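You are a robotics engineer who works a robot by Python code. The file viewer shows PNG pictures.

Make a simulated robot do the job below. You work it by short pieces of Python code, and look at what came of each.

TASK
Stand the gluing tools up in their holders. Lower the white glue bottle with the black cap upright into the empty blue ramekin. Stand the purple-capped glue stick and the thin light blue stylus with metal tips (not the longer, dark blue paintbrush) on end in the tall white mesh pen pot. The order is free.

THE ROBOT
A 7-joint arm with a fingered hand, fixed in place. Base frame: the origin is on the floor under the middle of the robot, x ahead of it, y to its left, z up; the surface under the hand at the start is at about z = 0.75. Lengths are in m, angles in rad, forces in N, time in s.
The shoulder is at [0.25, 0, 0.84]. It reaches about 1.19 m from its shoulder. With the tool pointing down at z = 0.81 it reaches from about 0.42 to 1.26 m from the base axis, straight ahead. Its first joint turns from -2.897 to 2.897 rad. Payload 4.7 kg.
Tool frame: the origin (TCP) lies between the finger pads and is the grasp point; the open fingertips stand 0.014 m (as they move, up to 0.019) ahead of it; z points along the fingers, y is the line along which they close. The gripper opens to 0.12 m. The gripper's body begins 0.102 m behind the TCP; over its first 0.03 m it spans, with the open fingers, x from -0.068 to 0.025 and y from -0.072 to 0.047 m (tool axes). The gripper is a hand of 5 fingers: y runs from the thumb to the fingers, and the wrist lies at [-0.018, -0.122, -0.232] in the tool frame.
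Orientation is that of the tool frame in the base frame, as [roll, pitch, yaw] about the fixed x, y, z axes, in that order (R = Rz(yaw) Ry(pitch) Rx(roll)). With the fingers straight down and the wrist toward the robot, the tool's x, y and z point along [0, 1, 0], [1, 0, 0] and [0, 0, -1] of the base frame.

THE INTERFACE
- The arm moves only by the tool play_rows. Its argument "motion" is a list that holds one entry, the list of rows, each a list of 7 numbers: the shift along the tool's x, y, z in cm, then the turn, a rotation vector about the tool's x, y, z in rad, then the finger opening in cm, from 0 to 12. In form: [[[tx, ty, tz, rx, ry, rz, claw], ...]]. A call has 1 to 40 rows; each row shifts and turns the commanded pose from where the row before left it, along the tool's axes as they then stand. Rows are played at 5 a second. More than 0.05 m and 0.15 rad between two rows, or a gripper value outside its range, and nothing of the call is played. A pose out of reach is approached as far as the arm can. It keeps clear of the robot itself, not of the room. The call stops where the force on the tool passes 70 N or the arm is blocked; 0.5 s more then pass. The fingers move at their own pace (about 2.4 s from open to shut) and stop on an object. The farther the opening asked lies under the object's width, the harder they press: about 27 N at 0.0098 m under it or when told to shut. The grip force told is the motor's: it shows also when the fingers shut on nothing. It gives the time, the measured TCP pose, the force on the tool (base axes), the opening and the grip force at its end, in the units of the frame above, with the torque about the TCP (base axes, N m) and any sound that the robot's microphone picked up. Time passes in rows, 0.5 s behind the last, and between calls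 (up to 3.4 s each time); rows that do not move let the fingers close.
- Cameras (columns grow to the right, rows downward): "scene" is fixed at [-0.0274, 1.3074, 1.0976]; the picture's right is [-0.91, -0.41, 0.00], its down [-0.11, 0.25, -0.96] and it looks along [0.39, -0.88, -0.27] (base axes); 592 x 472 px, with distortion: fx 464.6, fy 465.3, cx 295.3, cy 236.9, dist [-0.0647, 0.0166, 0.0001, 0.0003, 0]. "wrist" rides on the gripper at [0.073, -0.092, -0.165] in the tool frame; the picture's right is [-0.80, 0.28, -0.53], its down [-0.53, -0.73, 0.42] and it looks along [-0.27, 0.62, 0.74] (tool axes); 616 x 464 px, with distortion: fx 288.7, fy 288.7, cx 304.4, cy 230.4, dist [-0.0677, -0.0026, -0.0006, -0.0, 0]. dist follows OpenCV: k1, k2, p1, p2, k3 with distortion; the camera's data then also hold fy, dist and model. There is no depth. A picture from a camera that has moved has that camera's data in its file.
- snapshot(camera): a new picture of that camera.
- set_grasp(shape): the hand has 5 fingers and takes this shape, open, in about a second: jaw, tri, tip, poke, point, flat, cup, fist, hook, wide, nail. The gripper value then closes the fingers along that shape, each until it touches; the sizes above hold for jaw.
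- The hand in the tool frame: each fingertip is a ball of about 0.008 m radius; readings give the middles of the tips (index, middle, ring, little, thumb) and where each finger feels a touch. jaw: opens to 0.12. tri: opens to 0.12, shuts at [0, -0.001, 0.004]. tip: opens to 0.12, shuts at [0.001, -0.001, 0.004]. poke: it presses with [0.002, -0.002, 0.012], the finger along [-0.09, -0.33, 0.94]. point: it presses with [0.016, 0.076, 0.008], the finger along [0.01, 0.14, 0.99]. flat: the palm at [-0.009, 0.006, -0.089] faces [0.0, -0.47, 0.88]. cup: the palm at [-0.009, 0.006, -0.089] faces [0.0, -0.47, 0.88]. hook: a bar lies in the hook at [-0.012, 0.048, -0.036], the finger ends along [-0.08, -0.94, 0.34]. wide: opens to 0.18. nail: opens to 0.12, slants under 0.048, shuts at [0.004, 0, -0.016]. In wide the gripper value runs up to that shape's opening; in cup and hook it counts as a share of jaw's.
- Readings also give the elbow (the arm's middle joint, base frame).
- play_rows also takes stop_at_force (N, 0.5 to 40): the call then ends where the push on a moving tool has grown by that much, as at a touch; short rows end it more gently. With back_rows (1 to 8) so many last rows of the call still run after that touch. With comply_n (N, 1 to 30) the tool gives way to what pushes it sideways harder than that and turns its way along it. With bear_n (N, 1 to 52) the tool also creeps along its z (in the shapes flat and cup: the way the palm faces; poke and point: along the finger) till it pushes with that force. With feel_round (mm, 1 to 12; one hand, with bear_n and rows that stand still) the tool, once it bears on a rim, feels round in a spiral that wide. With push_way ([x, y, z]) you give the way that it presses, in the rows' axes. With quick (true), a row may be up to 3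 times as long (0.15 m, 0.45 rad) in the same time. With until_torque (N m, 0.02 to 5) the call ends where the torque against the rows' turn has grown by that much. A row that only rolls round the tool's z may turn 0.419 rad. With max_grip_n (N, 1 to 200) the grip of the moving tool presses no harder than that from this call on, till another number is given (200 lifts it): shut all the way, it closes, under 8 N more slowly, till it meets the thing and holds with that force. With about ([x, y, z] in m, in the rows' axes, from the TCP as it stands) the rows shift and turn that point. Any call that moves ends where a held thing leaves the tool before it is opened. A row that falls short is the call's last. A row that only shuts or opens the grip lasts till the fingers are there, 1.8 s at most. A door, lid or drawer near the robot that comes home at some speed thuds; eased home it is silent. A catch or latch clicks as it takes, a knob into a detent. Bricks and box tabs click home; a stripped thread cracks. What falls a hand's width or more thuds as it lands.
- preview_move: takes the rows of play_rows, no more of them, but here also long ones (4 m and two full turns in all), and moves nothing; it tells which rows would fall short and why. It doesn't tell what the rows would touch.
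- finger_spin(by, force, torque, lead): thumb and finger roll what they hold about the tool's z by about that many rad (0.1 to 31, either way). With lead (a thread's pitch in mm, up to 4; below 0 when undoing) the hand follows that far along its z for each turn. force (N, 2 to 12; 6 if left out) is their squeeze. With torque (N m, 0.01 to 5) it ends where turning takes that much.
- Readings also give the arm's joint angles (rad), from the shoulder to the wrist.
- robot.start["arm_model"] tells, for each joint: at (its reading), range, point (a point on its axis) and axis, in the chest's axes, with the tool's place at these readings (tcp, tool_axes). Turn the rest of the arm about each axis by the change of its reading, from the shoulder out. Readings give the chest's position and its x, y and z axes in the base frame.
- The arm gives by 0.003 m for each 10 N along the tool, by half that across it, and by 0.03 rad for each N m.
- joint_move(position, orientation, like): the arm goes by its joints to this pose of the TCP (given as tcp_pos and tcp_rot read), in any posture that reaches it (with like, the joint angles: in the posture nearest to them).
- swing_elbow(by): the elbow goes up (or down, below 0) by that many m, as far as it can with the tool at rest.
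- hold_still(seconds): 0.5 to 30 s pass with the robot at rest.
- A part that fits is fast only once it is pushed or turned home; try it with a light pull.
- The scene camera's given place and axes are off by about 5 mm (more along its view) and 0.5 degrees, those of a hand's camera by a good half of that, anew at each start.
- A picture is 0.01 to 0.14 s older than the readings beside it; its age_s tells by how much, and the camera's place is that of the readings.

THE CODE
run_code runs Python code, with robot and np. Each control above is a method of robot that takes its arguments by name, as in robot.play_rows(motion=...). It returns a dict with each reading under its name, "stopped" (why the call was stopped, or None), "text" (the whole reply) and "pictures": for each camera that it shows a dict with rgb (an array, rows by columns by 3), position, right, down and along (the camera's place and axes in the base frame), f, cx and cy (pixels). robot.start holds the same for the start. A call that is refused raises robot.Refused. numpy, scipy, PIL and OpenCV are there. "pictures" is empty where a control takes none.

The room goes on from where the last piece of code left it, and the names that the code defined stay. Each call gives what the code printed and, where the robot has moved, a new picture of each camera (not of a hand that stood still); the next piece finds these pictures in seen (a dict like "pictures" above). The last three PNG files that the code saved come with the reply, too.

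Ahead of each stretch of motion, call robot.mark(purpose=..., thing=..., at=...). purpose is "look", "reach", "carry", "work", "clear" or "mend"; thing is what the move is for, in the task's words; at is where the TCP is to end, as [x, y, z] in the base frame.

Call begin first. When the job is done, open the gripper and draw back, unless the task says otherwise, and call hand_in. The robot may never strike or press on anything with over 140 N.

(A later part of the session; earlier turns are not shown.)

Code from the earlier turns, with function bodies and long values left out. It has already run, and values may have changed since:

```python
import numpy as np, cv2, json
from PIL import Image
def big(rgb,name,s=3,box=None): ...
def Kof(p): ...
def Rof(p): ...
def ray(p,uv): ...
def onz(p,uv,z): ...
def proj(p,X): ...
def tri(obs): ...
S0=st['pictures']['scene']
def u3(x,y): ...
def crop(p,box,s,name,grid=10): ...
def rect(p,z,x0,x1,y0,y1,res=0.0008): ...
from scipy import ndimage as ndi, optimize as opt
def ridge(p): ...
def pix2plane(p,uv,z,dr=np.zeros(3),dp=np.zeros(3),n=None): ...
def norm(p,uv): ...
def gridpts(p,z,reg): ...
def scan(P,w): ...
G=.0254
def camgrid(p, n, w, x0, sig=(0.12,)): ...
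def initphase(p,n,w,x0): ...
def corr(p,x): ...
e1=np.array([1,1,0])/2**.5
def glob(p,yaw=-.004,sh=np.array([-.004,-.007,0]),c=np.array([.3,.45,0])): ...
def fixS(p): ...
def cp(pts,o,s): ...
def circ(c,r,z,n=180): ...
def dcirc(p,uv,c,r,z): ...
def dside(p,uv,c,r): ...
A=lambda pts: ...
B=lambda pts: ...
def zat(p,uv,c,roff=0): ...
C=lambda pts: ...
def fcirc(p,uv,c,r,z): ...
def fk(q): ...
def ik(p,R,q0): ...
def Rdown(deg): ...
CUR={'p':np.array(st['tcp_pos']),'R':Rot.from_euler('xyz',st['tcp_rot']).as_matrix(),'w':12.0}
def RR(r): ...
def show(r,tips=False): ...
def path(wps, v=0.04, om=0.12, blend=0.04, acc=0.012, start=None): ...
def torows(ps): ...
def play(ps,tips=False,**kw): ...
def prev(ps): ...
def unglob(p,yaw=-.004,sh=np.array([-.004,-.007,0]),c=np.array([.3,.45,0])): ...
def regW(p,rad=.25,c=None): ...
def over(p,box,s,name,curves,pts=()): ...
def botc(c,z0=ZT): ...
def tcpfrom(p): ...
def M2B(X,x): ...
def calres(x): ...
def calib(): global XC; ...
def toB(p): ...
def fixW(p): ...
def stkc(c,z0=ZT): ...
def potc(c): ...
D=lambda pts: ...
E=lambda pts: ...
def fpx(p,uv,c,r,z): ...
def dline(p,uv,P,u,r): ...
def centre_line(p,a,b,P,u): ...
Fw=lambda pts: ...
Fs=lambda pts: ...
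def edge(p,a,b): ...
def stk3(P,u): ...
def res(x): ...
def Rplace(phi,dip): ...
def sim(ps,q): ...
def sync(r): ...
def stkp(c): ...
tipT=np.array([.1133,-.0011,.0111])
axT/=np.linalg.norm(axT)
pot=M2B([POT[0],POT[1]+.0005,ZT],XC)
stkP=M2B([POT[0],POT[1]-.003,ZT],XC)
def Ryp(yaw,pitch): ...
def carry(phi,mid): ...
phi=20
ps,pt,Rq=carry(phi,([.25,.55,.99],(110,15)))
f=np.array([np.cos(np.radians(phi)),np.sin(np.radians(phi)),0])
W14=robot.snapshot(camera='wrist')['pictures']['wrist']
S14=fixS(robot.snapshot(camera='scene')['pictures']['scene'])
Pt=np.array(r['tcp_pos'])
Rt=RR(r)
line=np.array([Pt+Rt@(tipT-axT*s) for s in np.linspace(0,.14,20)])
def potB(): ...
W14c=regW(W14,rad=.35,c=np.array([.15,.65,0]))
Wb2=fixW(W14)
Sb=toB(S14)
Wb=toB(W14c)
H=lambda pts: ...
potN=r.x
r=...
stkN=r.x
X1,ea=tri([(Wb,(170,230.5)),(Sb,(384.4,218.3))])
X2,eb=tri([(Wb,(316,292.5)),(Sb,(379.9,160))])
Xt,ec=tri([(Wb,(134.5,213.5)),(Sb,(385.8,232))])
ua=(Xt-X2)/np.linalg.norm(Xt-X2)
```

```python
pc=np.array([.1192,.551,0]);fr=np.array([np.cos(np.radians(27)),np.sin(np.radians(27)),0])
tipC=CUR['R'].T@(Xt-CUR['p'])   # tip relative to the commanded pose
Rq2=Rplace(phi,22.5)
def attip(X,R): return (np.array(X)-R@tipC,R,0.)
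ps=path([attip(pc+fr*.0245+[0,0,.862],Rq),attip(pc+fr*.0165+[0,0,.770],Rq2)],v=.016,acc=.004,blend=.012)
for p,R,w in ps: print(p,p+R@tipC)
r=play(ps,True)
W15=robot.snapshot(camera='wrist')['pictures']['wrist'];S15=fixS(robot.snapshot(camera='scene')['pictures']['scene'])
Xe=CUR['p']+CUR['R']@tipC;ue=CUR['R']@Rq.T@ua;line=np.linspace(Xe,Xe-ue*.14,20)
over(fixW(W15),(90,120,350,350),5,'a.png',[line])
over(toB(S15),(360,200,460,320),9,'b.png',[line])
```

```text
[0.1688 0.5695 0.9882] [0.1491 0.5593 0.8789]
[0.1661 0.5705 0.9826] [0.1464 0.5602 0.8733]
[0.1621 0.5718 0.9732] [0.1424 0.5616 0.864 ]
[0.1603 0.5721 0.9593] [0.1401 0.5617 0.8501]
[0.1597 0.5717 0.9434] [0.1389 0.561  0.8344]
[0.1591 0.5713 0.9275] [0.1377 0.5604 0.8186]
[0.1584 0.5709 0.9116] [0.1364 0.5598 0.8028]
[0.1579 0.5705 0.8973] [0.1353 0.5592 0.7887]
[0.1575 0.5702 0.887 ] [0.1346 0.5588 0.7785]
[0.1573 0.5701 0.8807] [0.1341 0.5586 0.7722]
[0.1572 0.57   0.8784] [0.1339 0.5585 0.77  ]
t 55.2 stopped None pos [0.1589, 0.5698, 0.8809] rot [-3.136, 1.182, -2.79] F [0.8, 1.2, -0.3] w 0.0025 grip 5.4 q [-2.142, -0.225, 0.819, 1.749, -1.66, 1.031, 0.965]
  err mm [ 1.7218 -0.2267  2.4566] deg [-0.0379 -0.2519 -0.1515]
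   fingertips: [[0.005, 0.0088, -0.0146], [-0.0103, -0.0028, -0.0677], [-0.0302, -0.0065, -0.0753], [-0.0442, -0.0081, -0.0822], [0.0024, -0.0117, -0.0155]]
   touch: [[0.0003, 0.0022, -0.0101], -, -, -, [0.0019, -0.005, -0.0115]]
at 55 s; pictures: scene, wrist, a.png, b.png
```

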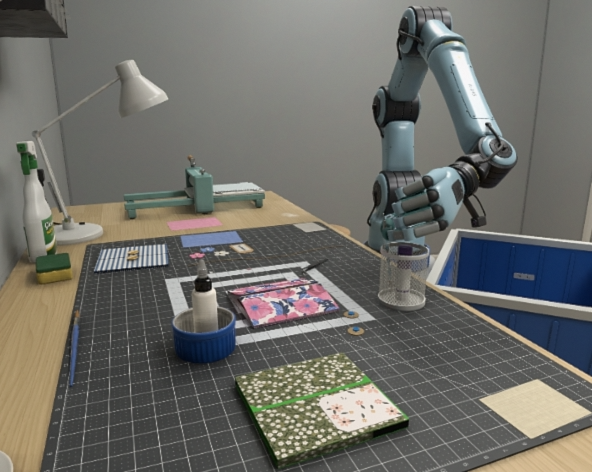

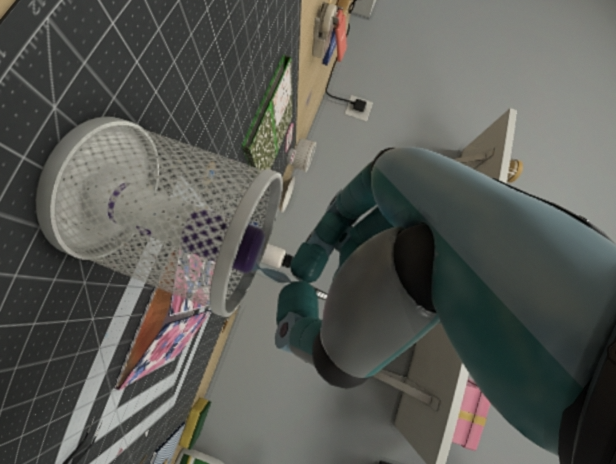

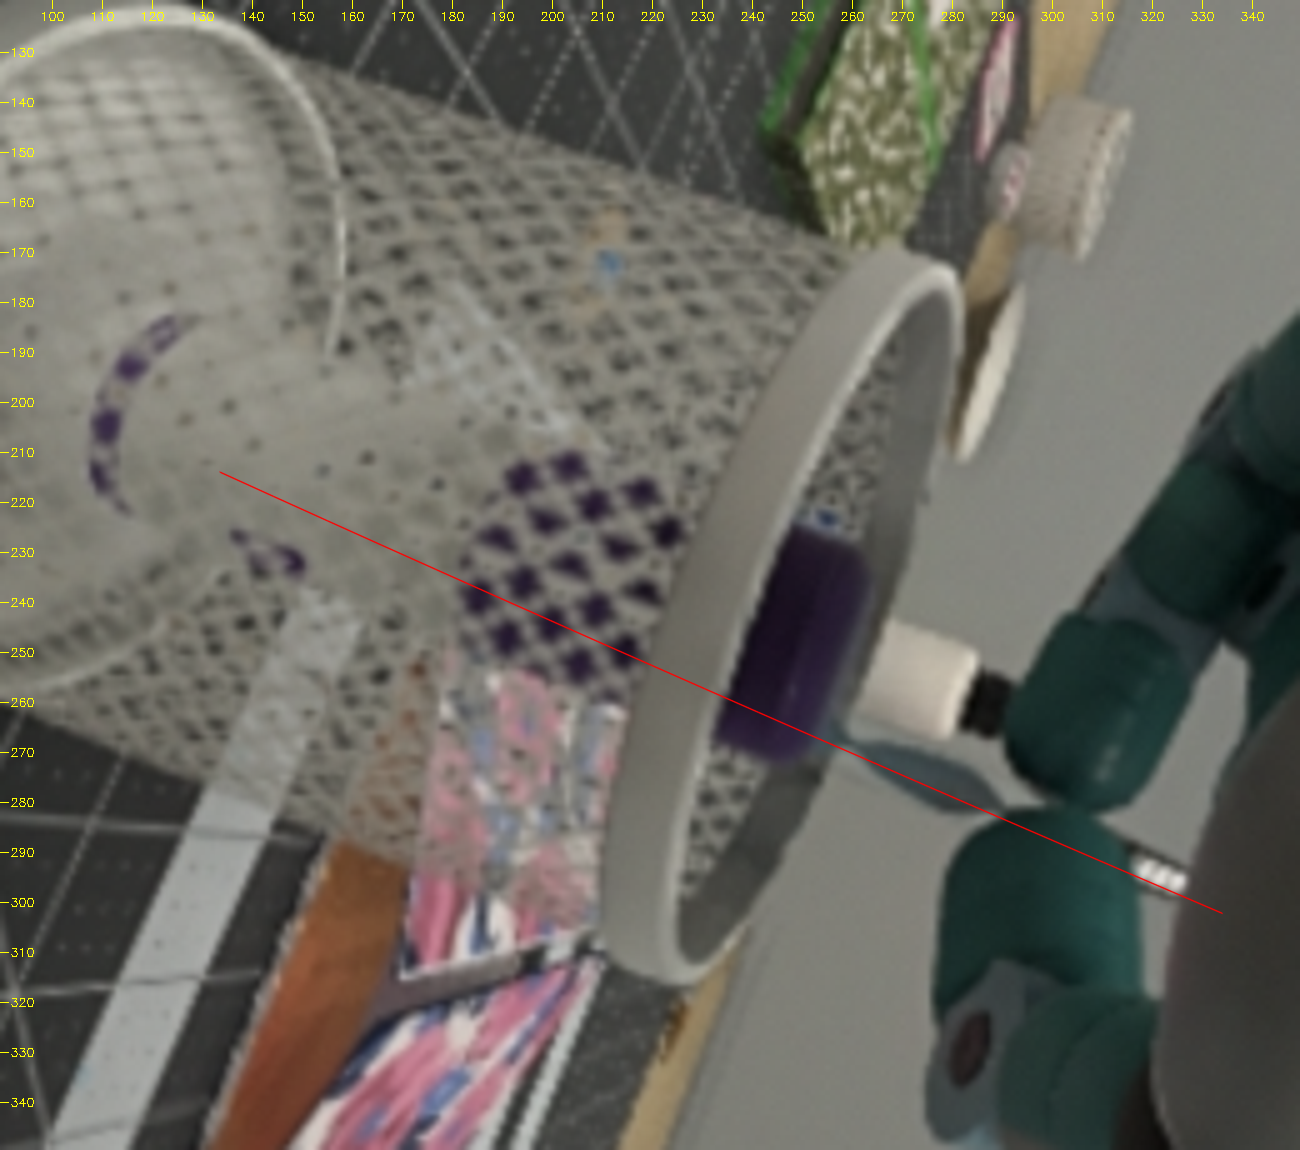

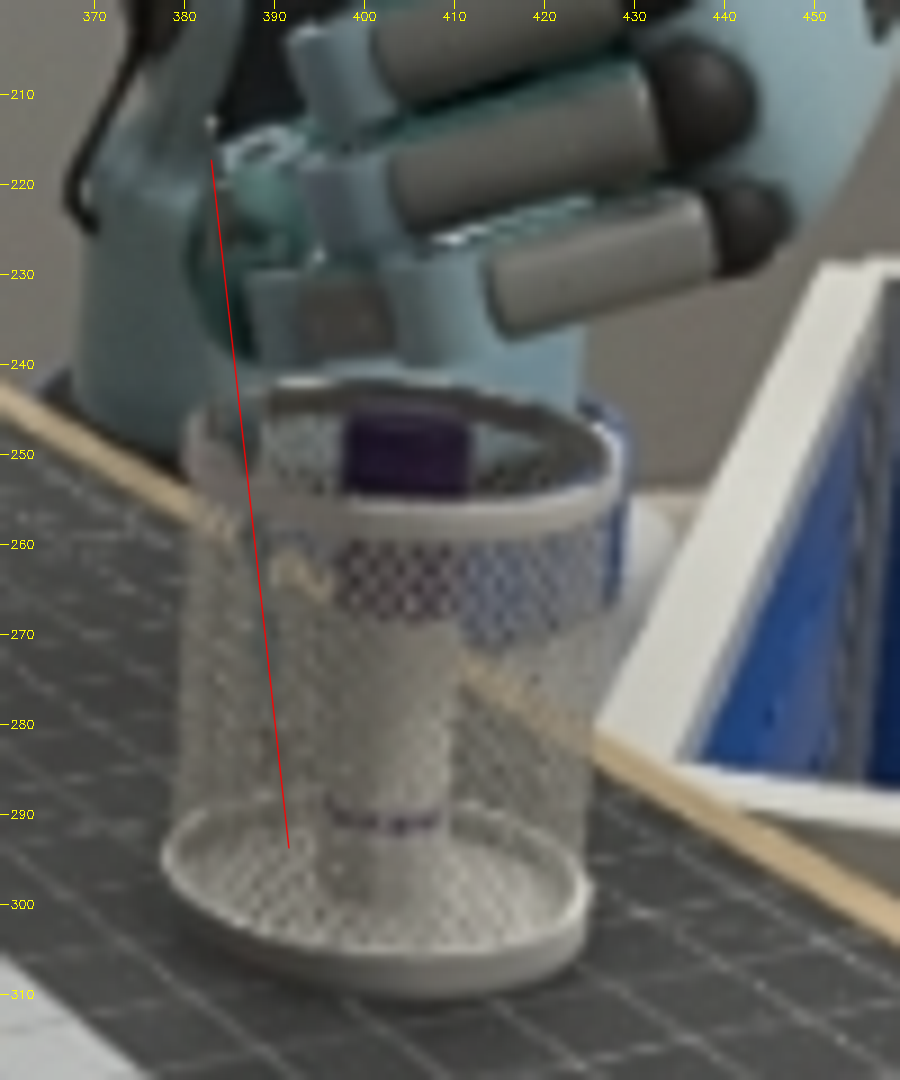

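```python
p0=CUR['p'].copy()
ps=[(p0-f*.0015*min(1,i/4)-[0,0,.0015*i],Rq2,0.) for i in range(1,11)]
r=play(ps,True,stop_at_force=1.3)
W16=robot.snapshot(camera='wrist')['pictures']['wrist'];S16=fixS(robot.snapshot(camera='scene')['pictures']['scene'])
Image.fromarray(np.hstack([crop(p,(220,200,350,340),6,'a.png') for p in(W15,W16)])).save('a.png')
Image.fromarray(np.hstack([crop(p,(365,205,450,320),9,'b.png') for p in(S15,S16)])).save('b.png')
```

```text
t 57.8 stopped stopped in row 10: the force on the tool changed by as much as was asked; the commanded pose now lies on the row's line, as far along as the tool got pos [0.1563, 0.57, 0.8679] rot [-3.136, 1.18, -2.79] F [-0.2, -0.3, -0.6] w 0.0025 grip 4.6 q [-2.143, -0.216, 0.836, 1.749, -1.672, 1.033, 0.993]
  err mm [0.5314 0.4864 4.4566] deg [-0.0775 -0.1444 -0.1514]
   fingertips: [[0.005, 0.0088, -0.0146], [-0.0103, -0.0028, -0.0677], [-0.0302, -0.0065, -0.0753], [-0.0442, -0.0081, -0.0822], [0.0024, -0.0117, -0.0155]]
   touch: [[0.0012, 0.0028, -0.0091], -, -, -, [0.002, -0.0049, -0.0109]]
   stopped in row 10: the force on the tool changed by as much as was asked; the commanded pose now lies on the row's line, as far along as the tool got
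at 58 s; pictures: scene, wrist, a.png, b.png
```

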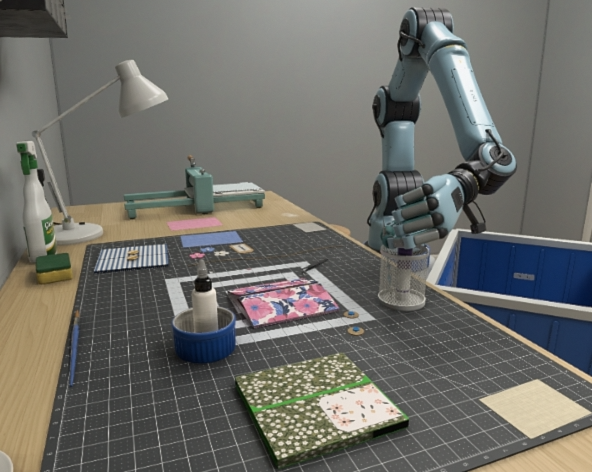

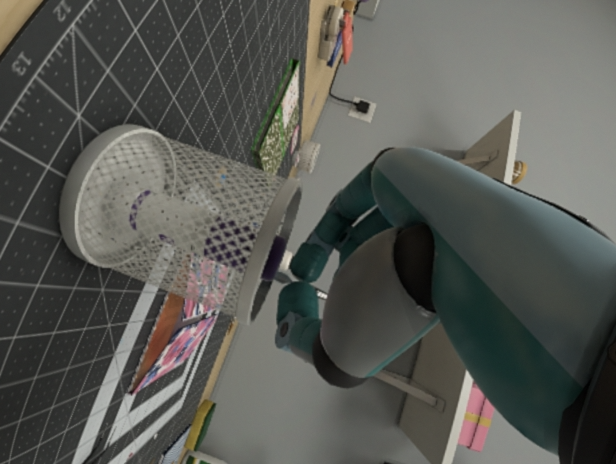

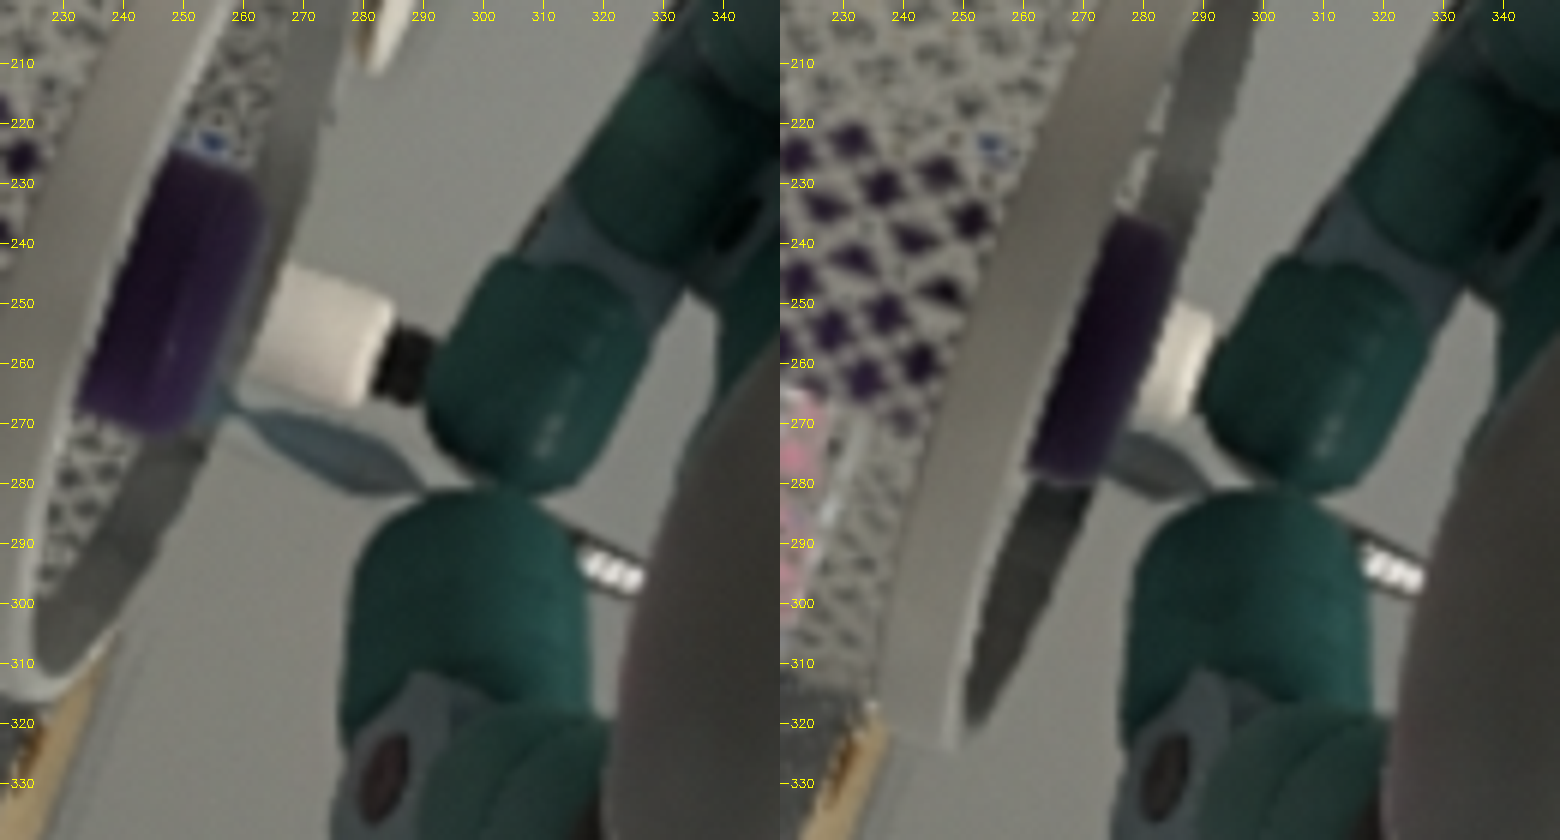

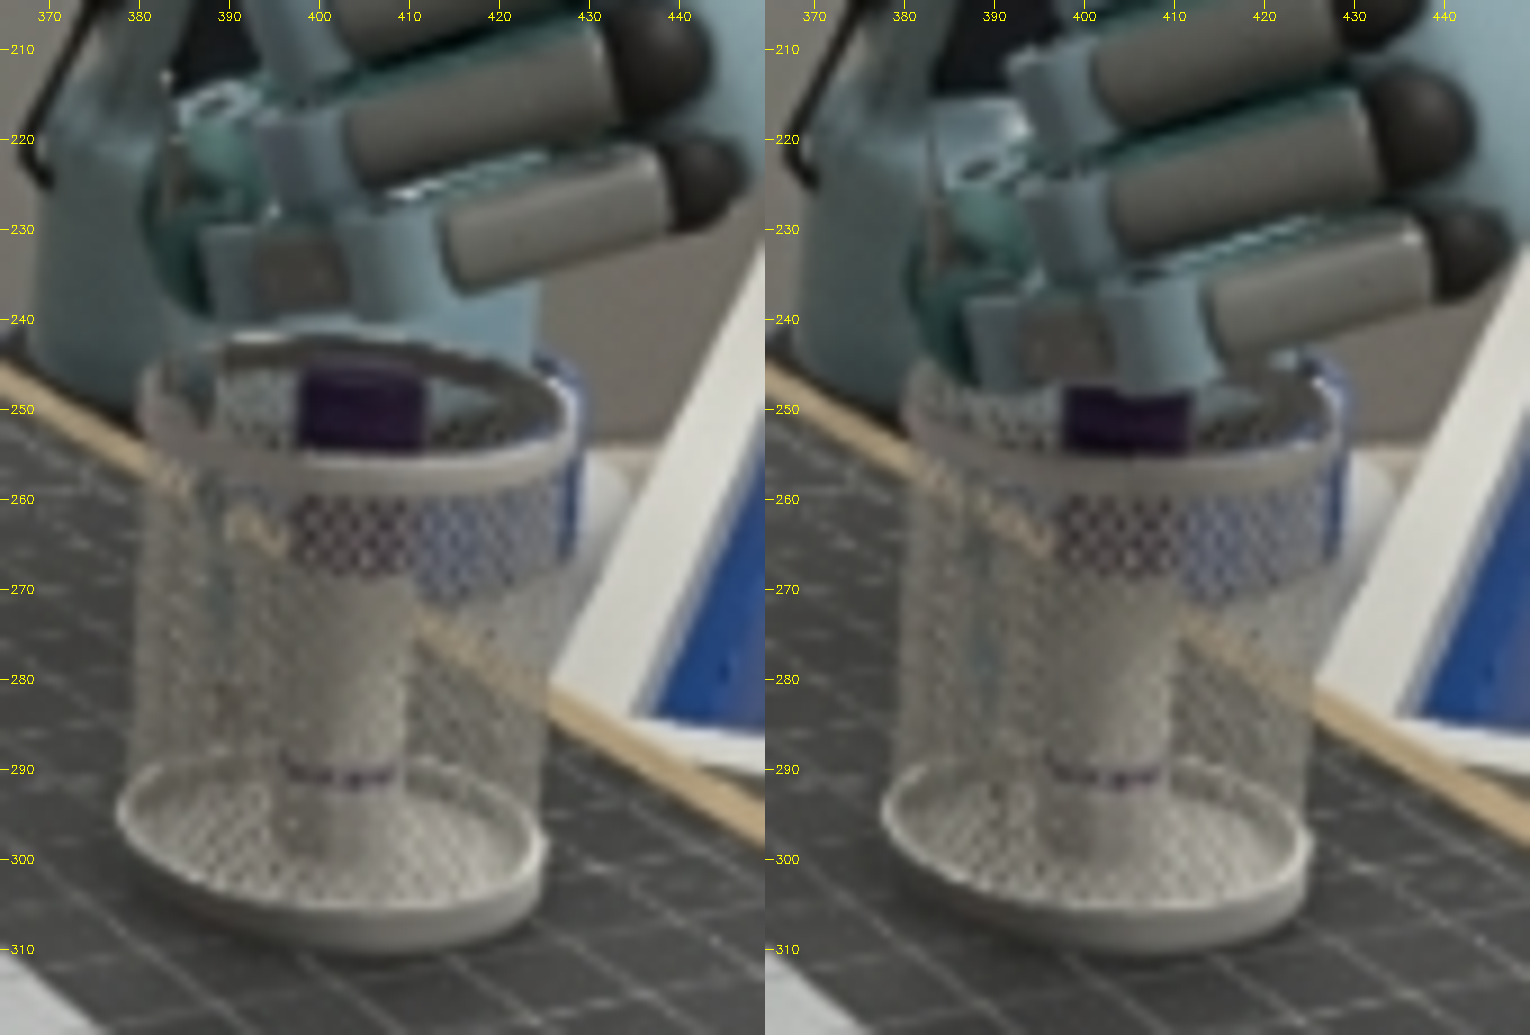

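```python
p0=CUR['p'].copy();R9=CUR['R'].copy()
robot.mark(purpose='clear',thing='light blue stylus',at=(p0-f*.06+[0,0,.12]).tolist())
r=play([(p0,R9,2.6)]*2,True)
W17=robot.snapshot(camera='wrist')['pictures']['wrist'];S17=fixS(robot.snapshot(camera='scene')['pictures']['scene'])
crop(W17,(120,160,360,350),6,'a.png');crop(S17,(355,200,450,320),9,'b.png');
```

```text
t 59.5 stopped None pos [0.1563, 0.5701, 0.8681] rot [-3.135, 1.182, -2.792] F [-0.6, 0.4, 0.2] w 0.0264 grip 0.1 q [-2.143, -0.216, 0.836, 1.749, -1.674, 1.033, 0.993]
  err mm [0.  0.1 0.2] deg [ 0.0189 -0.1151 -0.1676]
   mean force: [0.14, -0.09, 0.02]
   fingertips: [[0.0025, 0.0219, -0.0152], [-0.0099, -0.005, -0.0575], [-0.03, -0.0089, -0.0658], [-0.0433, -0.0101, -0.0737], [0.0028, -0.0236, -0.0162]]
at 60 s; pictures: scene, wrist, a.png, b.png
```

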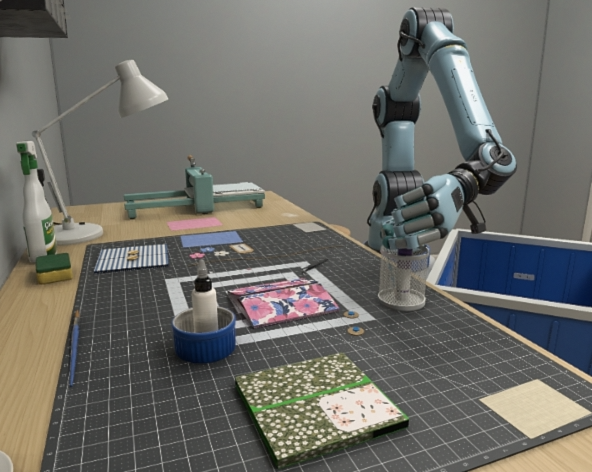

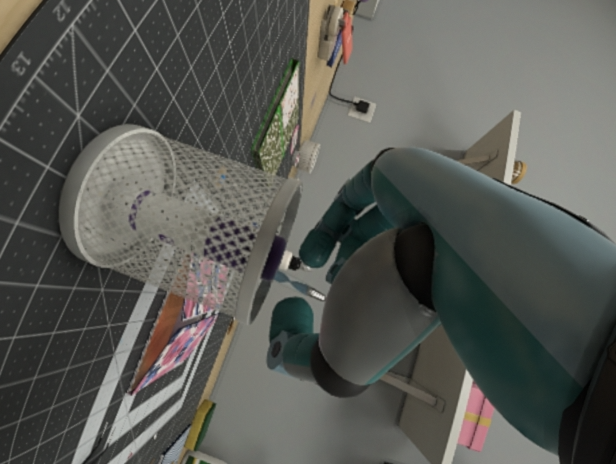

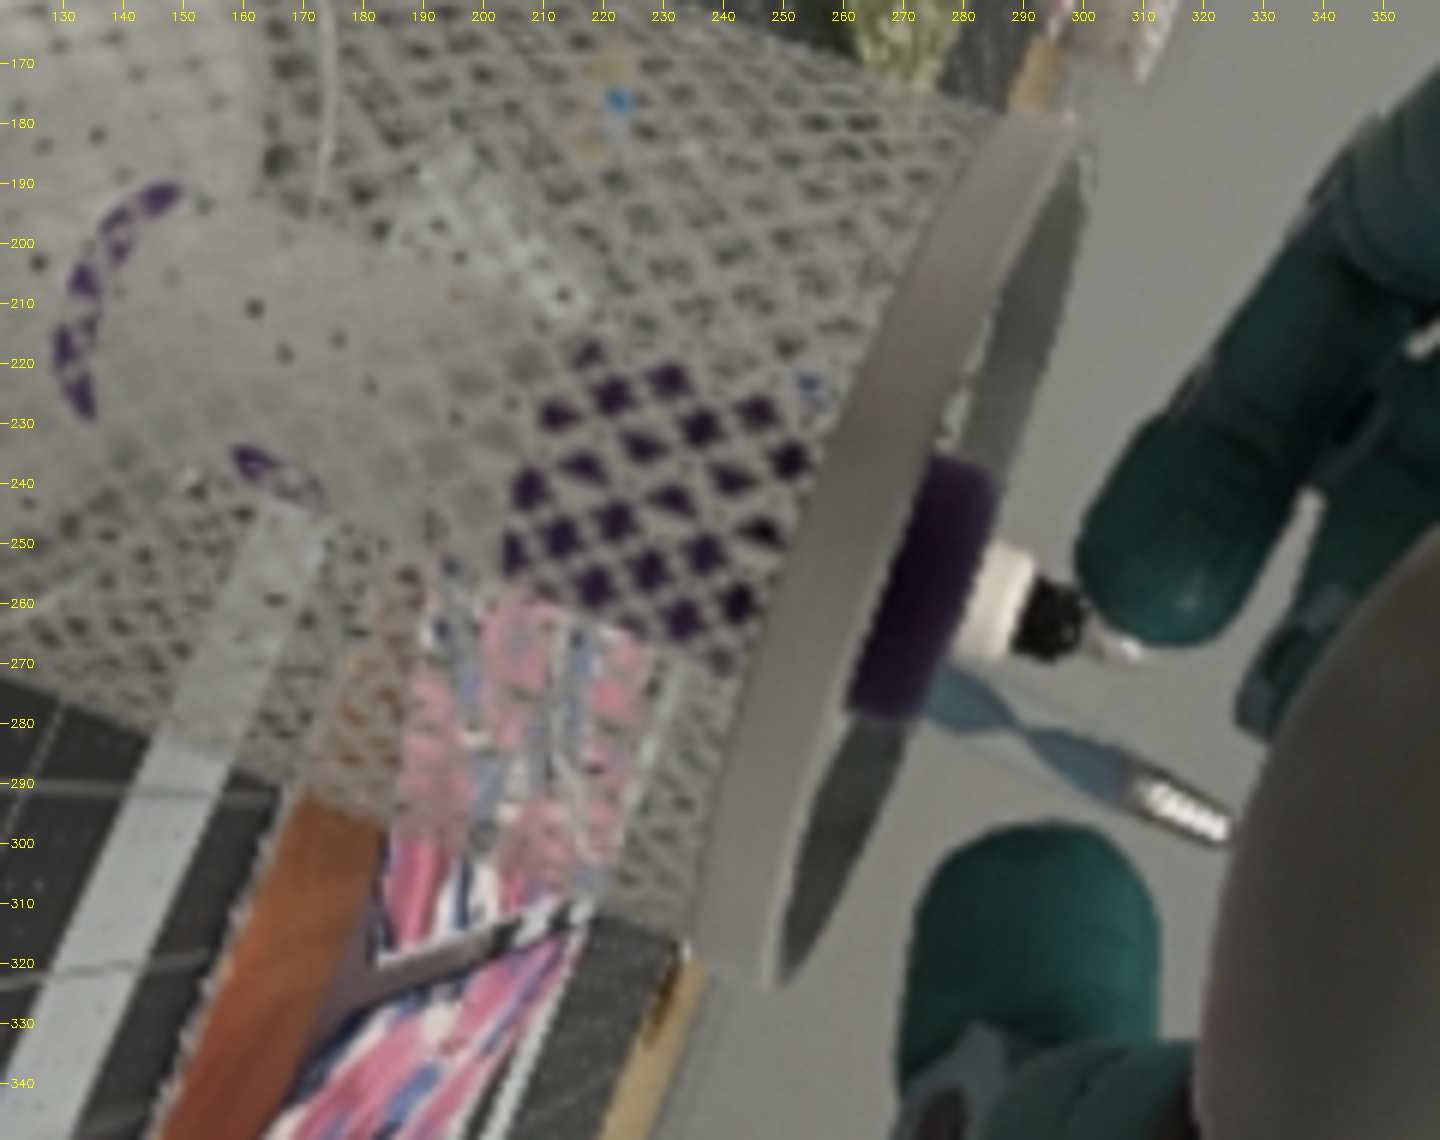

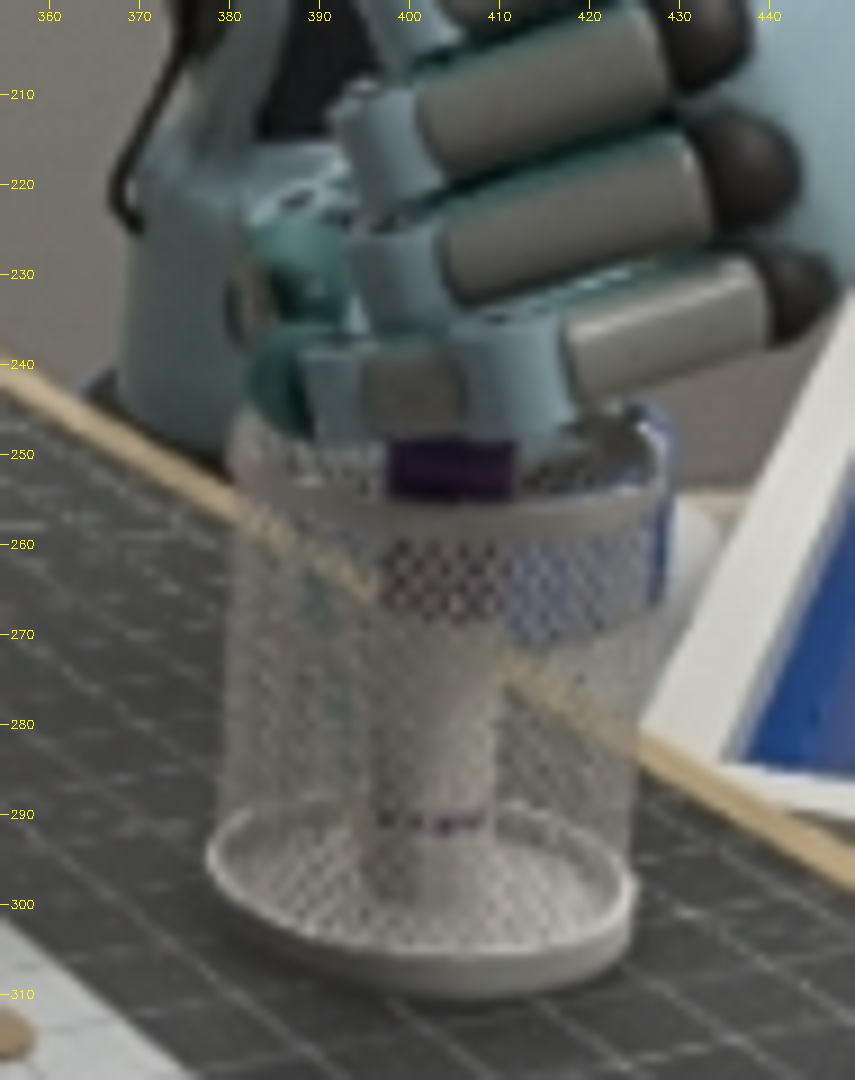

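```python
p0=CUR['p'].copy()
ps=path([(p0-f*.03+[0,0,.03],R9,2.8),(p0-f*.06+[0,0,.12],R9,9.0)],v=.022,acc=.006,blend=.02)
print(robot.preview_move(motion=[torows(ps)])['text'].split('\n')[0])
r=play(ps,True)
W18=robot.snapshot(camera='wrist')['pictures']['wrist'];S18=fixS(robot.snapshot(camera='scene')['pictures']['scene'])
crop(W18,(0,90,260,330),5,'a.png');crop(S18,(355,200,450,320),9,'b.png')
Image.fromarray(np.hstack([cv2.resize(p['rgb'][180:],None,fx=1.6,fy=1.6,interpolation=cv2.INTER_CUBIC) for p in(S0,S18)])).save('c.png')
```

```text
every row is in reach
t 62.1 stopped None pos [0.1012, 0.5473, 0.9877] rot [-3.135, 1.182, -2.792] F [1.0, 0.3, -0.3] w 0.0846 grip 0.0 q [-2.269, -0.244, 0.67, 1.691, -1.461, 1.134, 0.71]
  err mm [ 1.2816 -2.1788 -0.2   ] deg [ 0.0189 -0.1151 -0.1676]
   fingertips: [[-0.0004, 0.0475, 0.0051], [-0.0098, -0.0051, -0.0564], [-0.03, -0.0089, -0.0658], [-0.0433, -0.0101, -0.0737], [0.0014, -0.0492, 0.0029]]
at 62 s; pictures: scene, wrist, a.png, b.png, c.png
```

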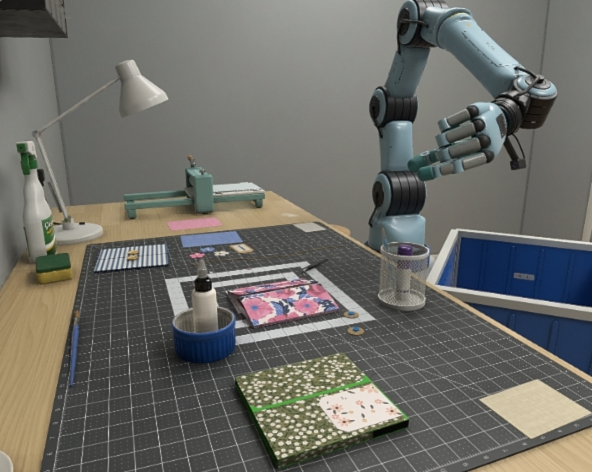

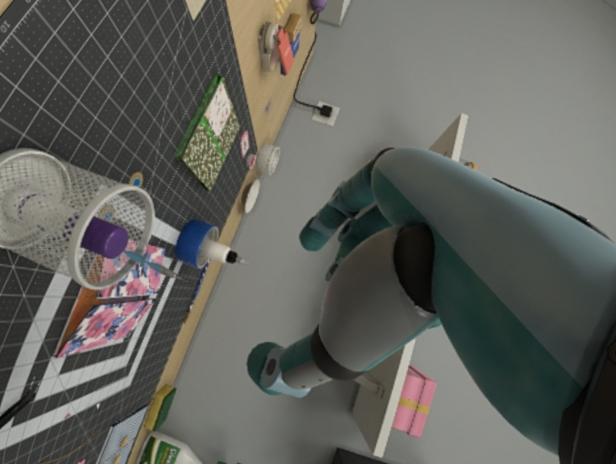

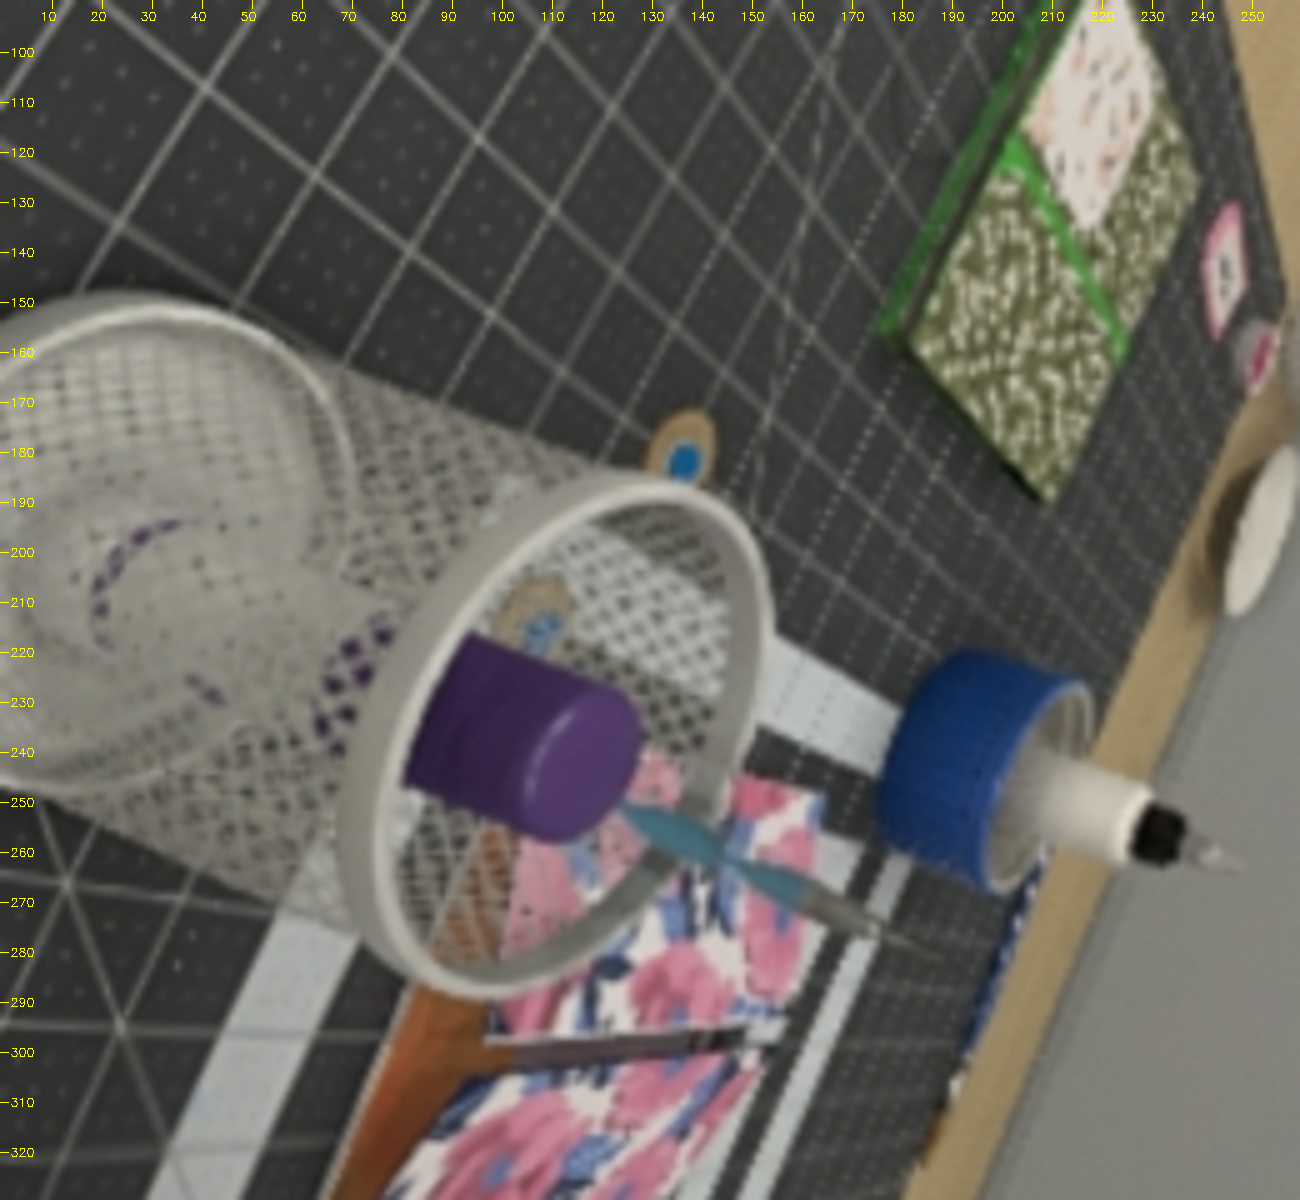

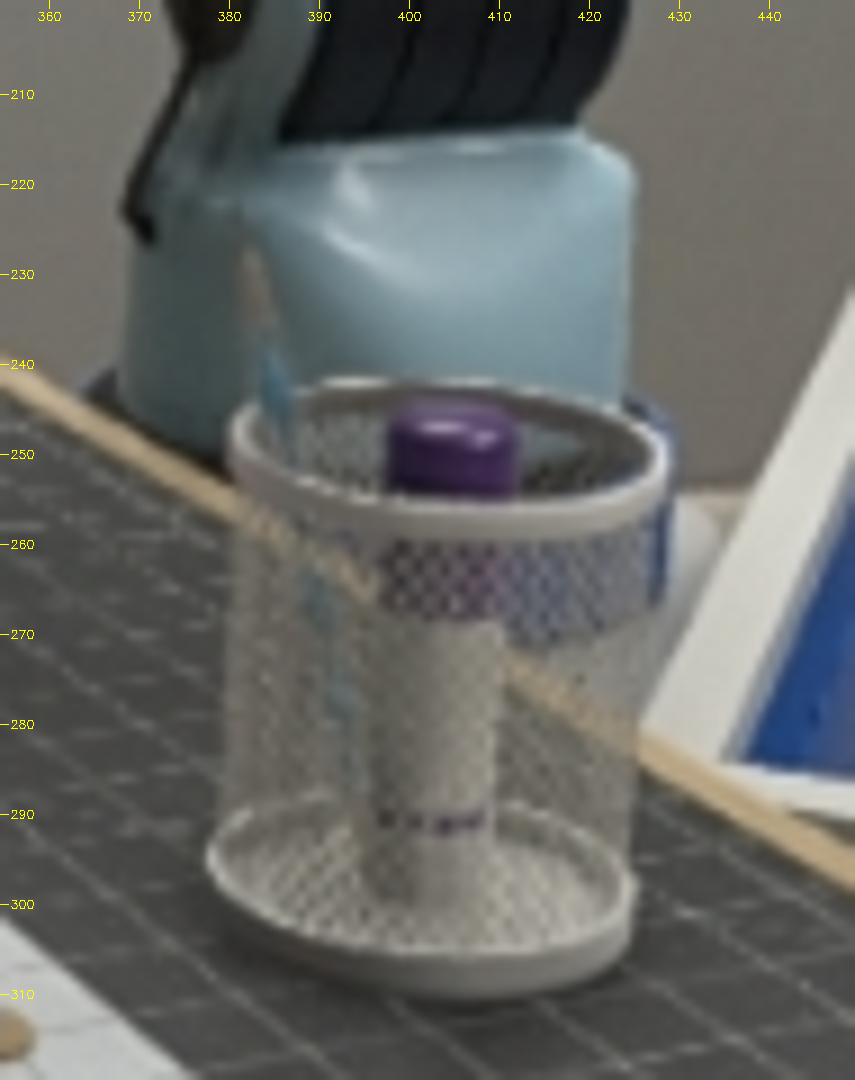

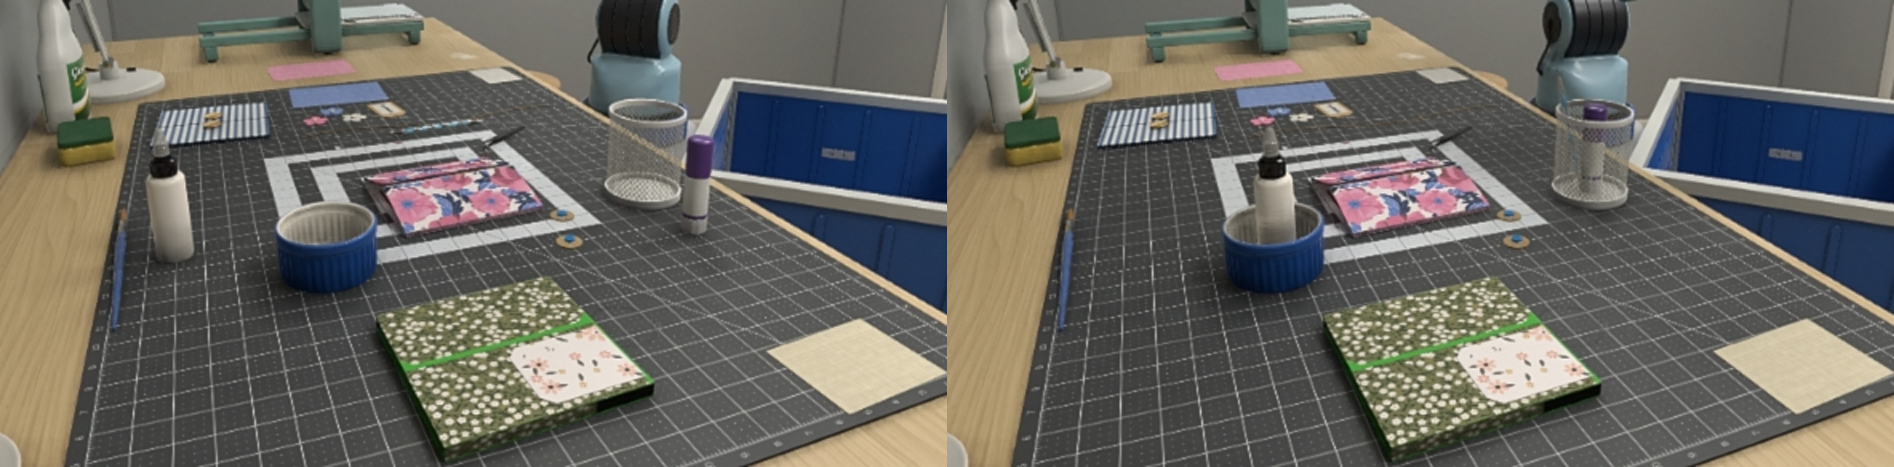

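Request:
hand_in()

```text
Handed in.
```

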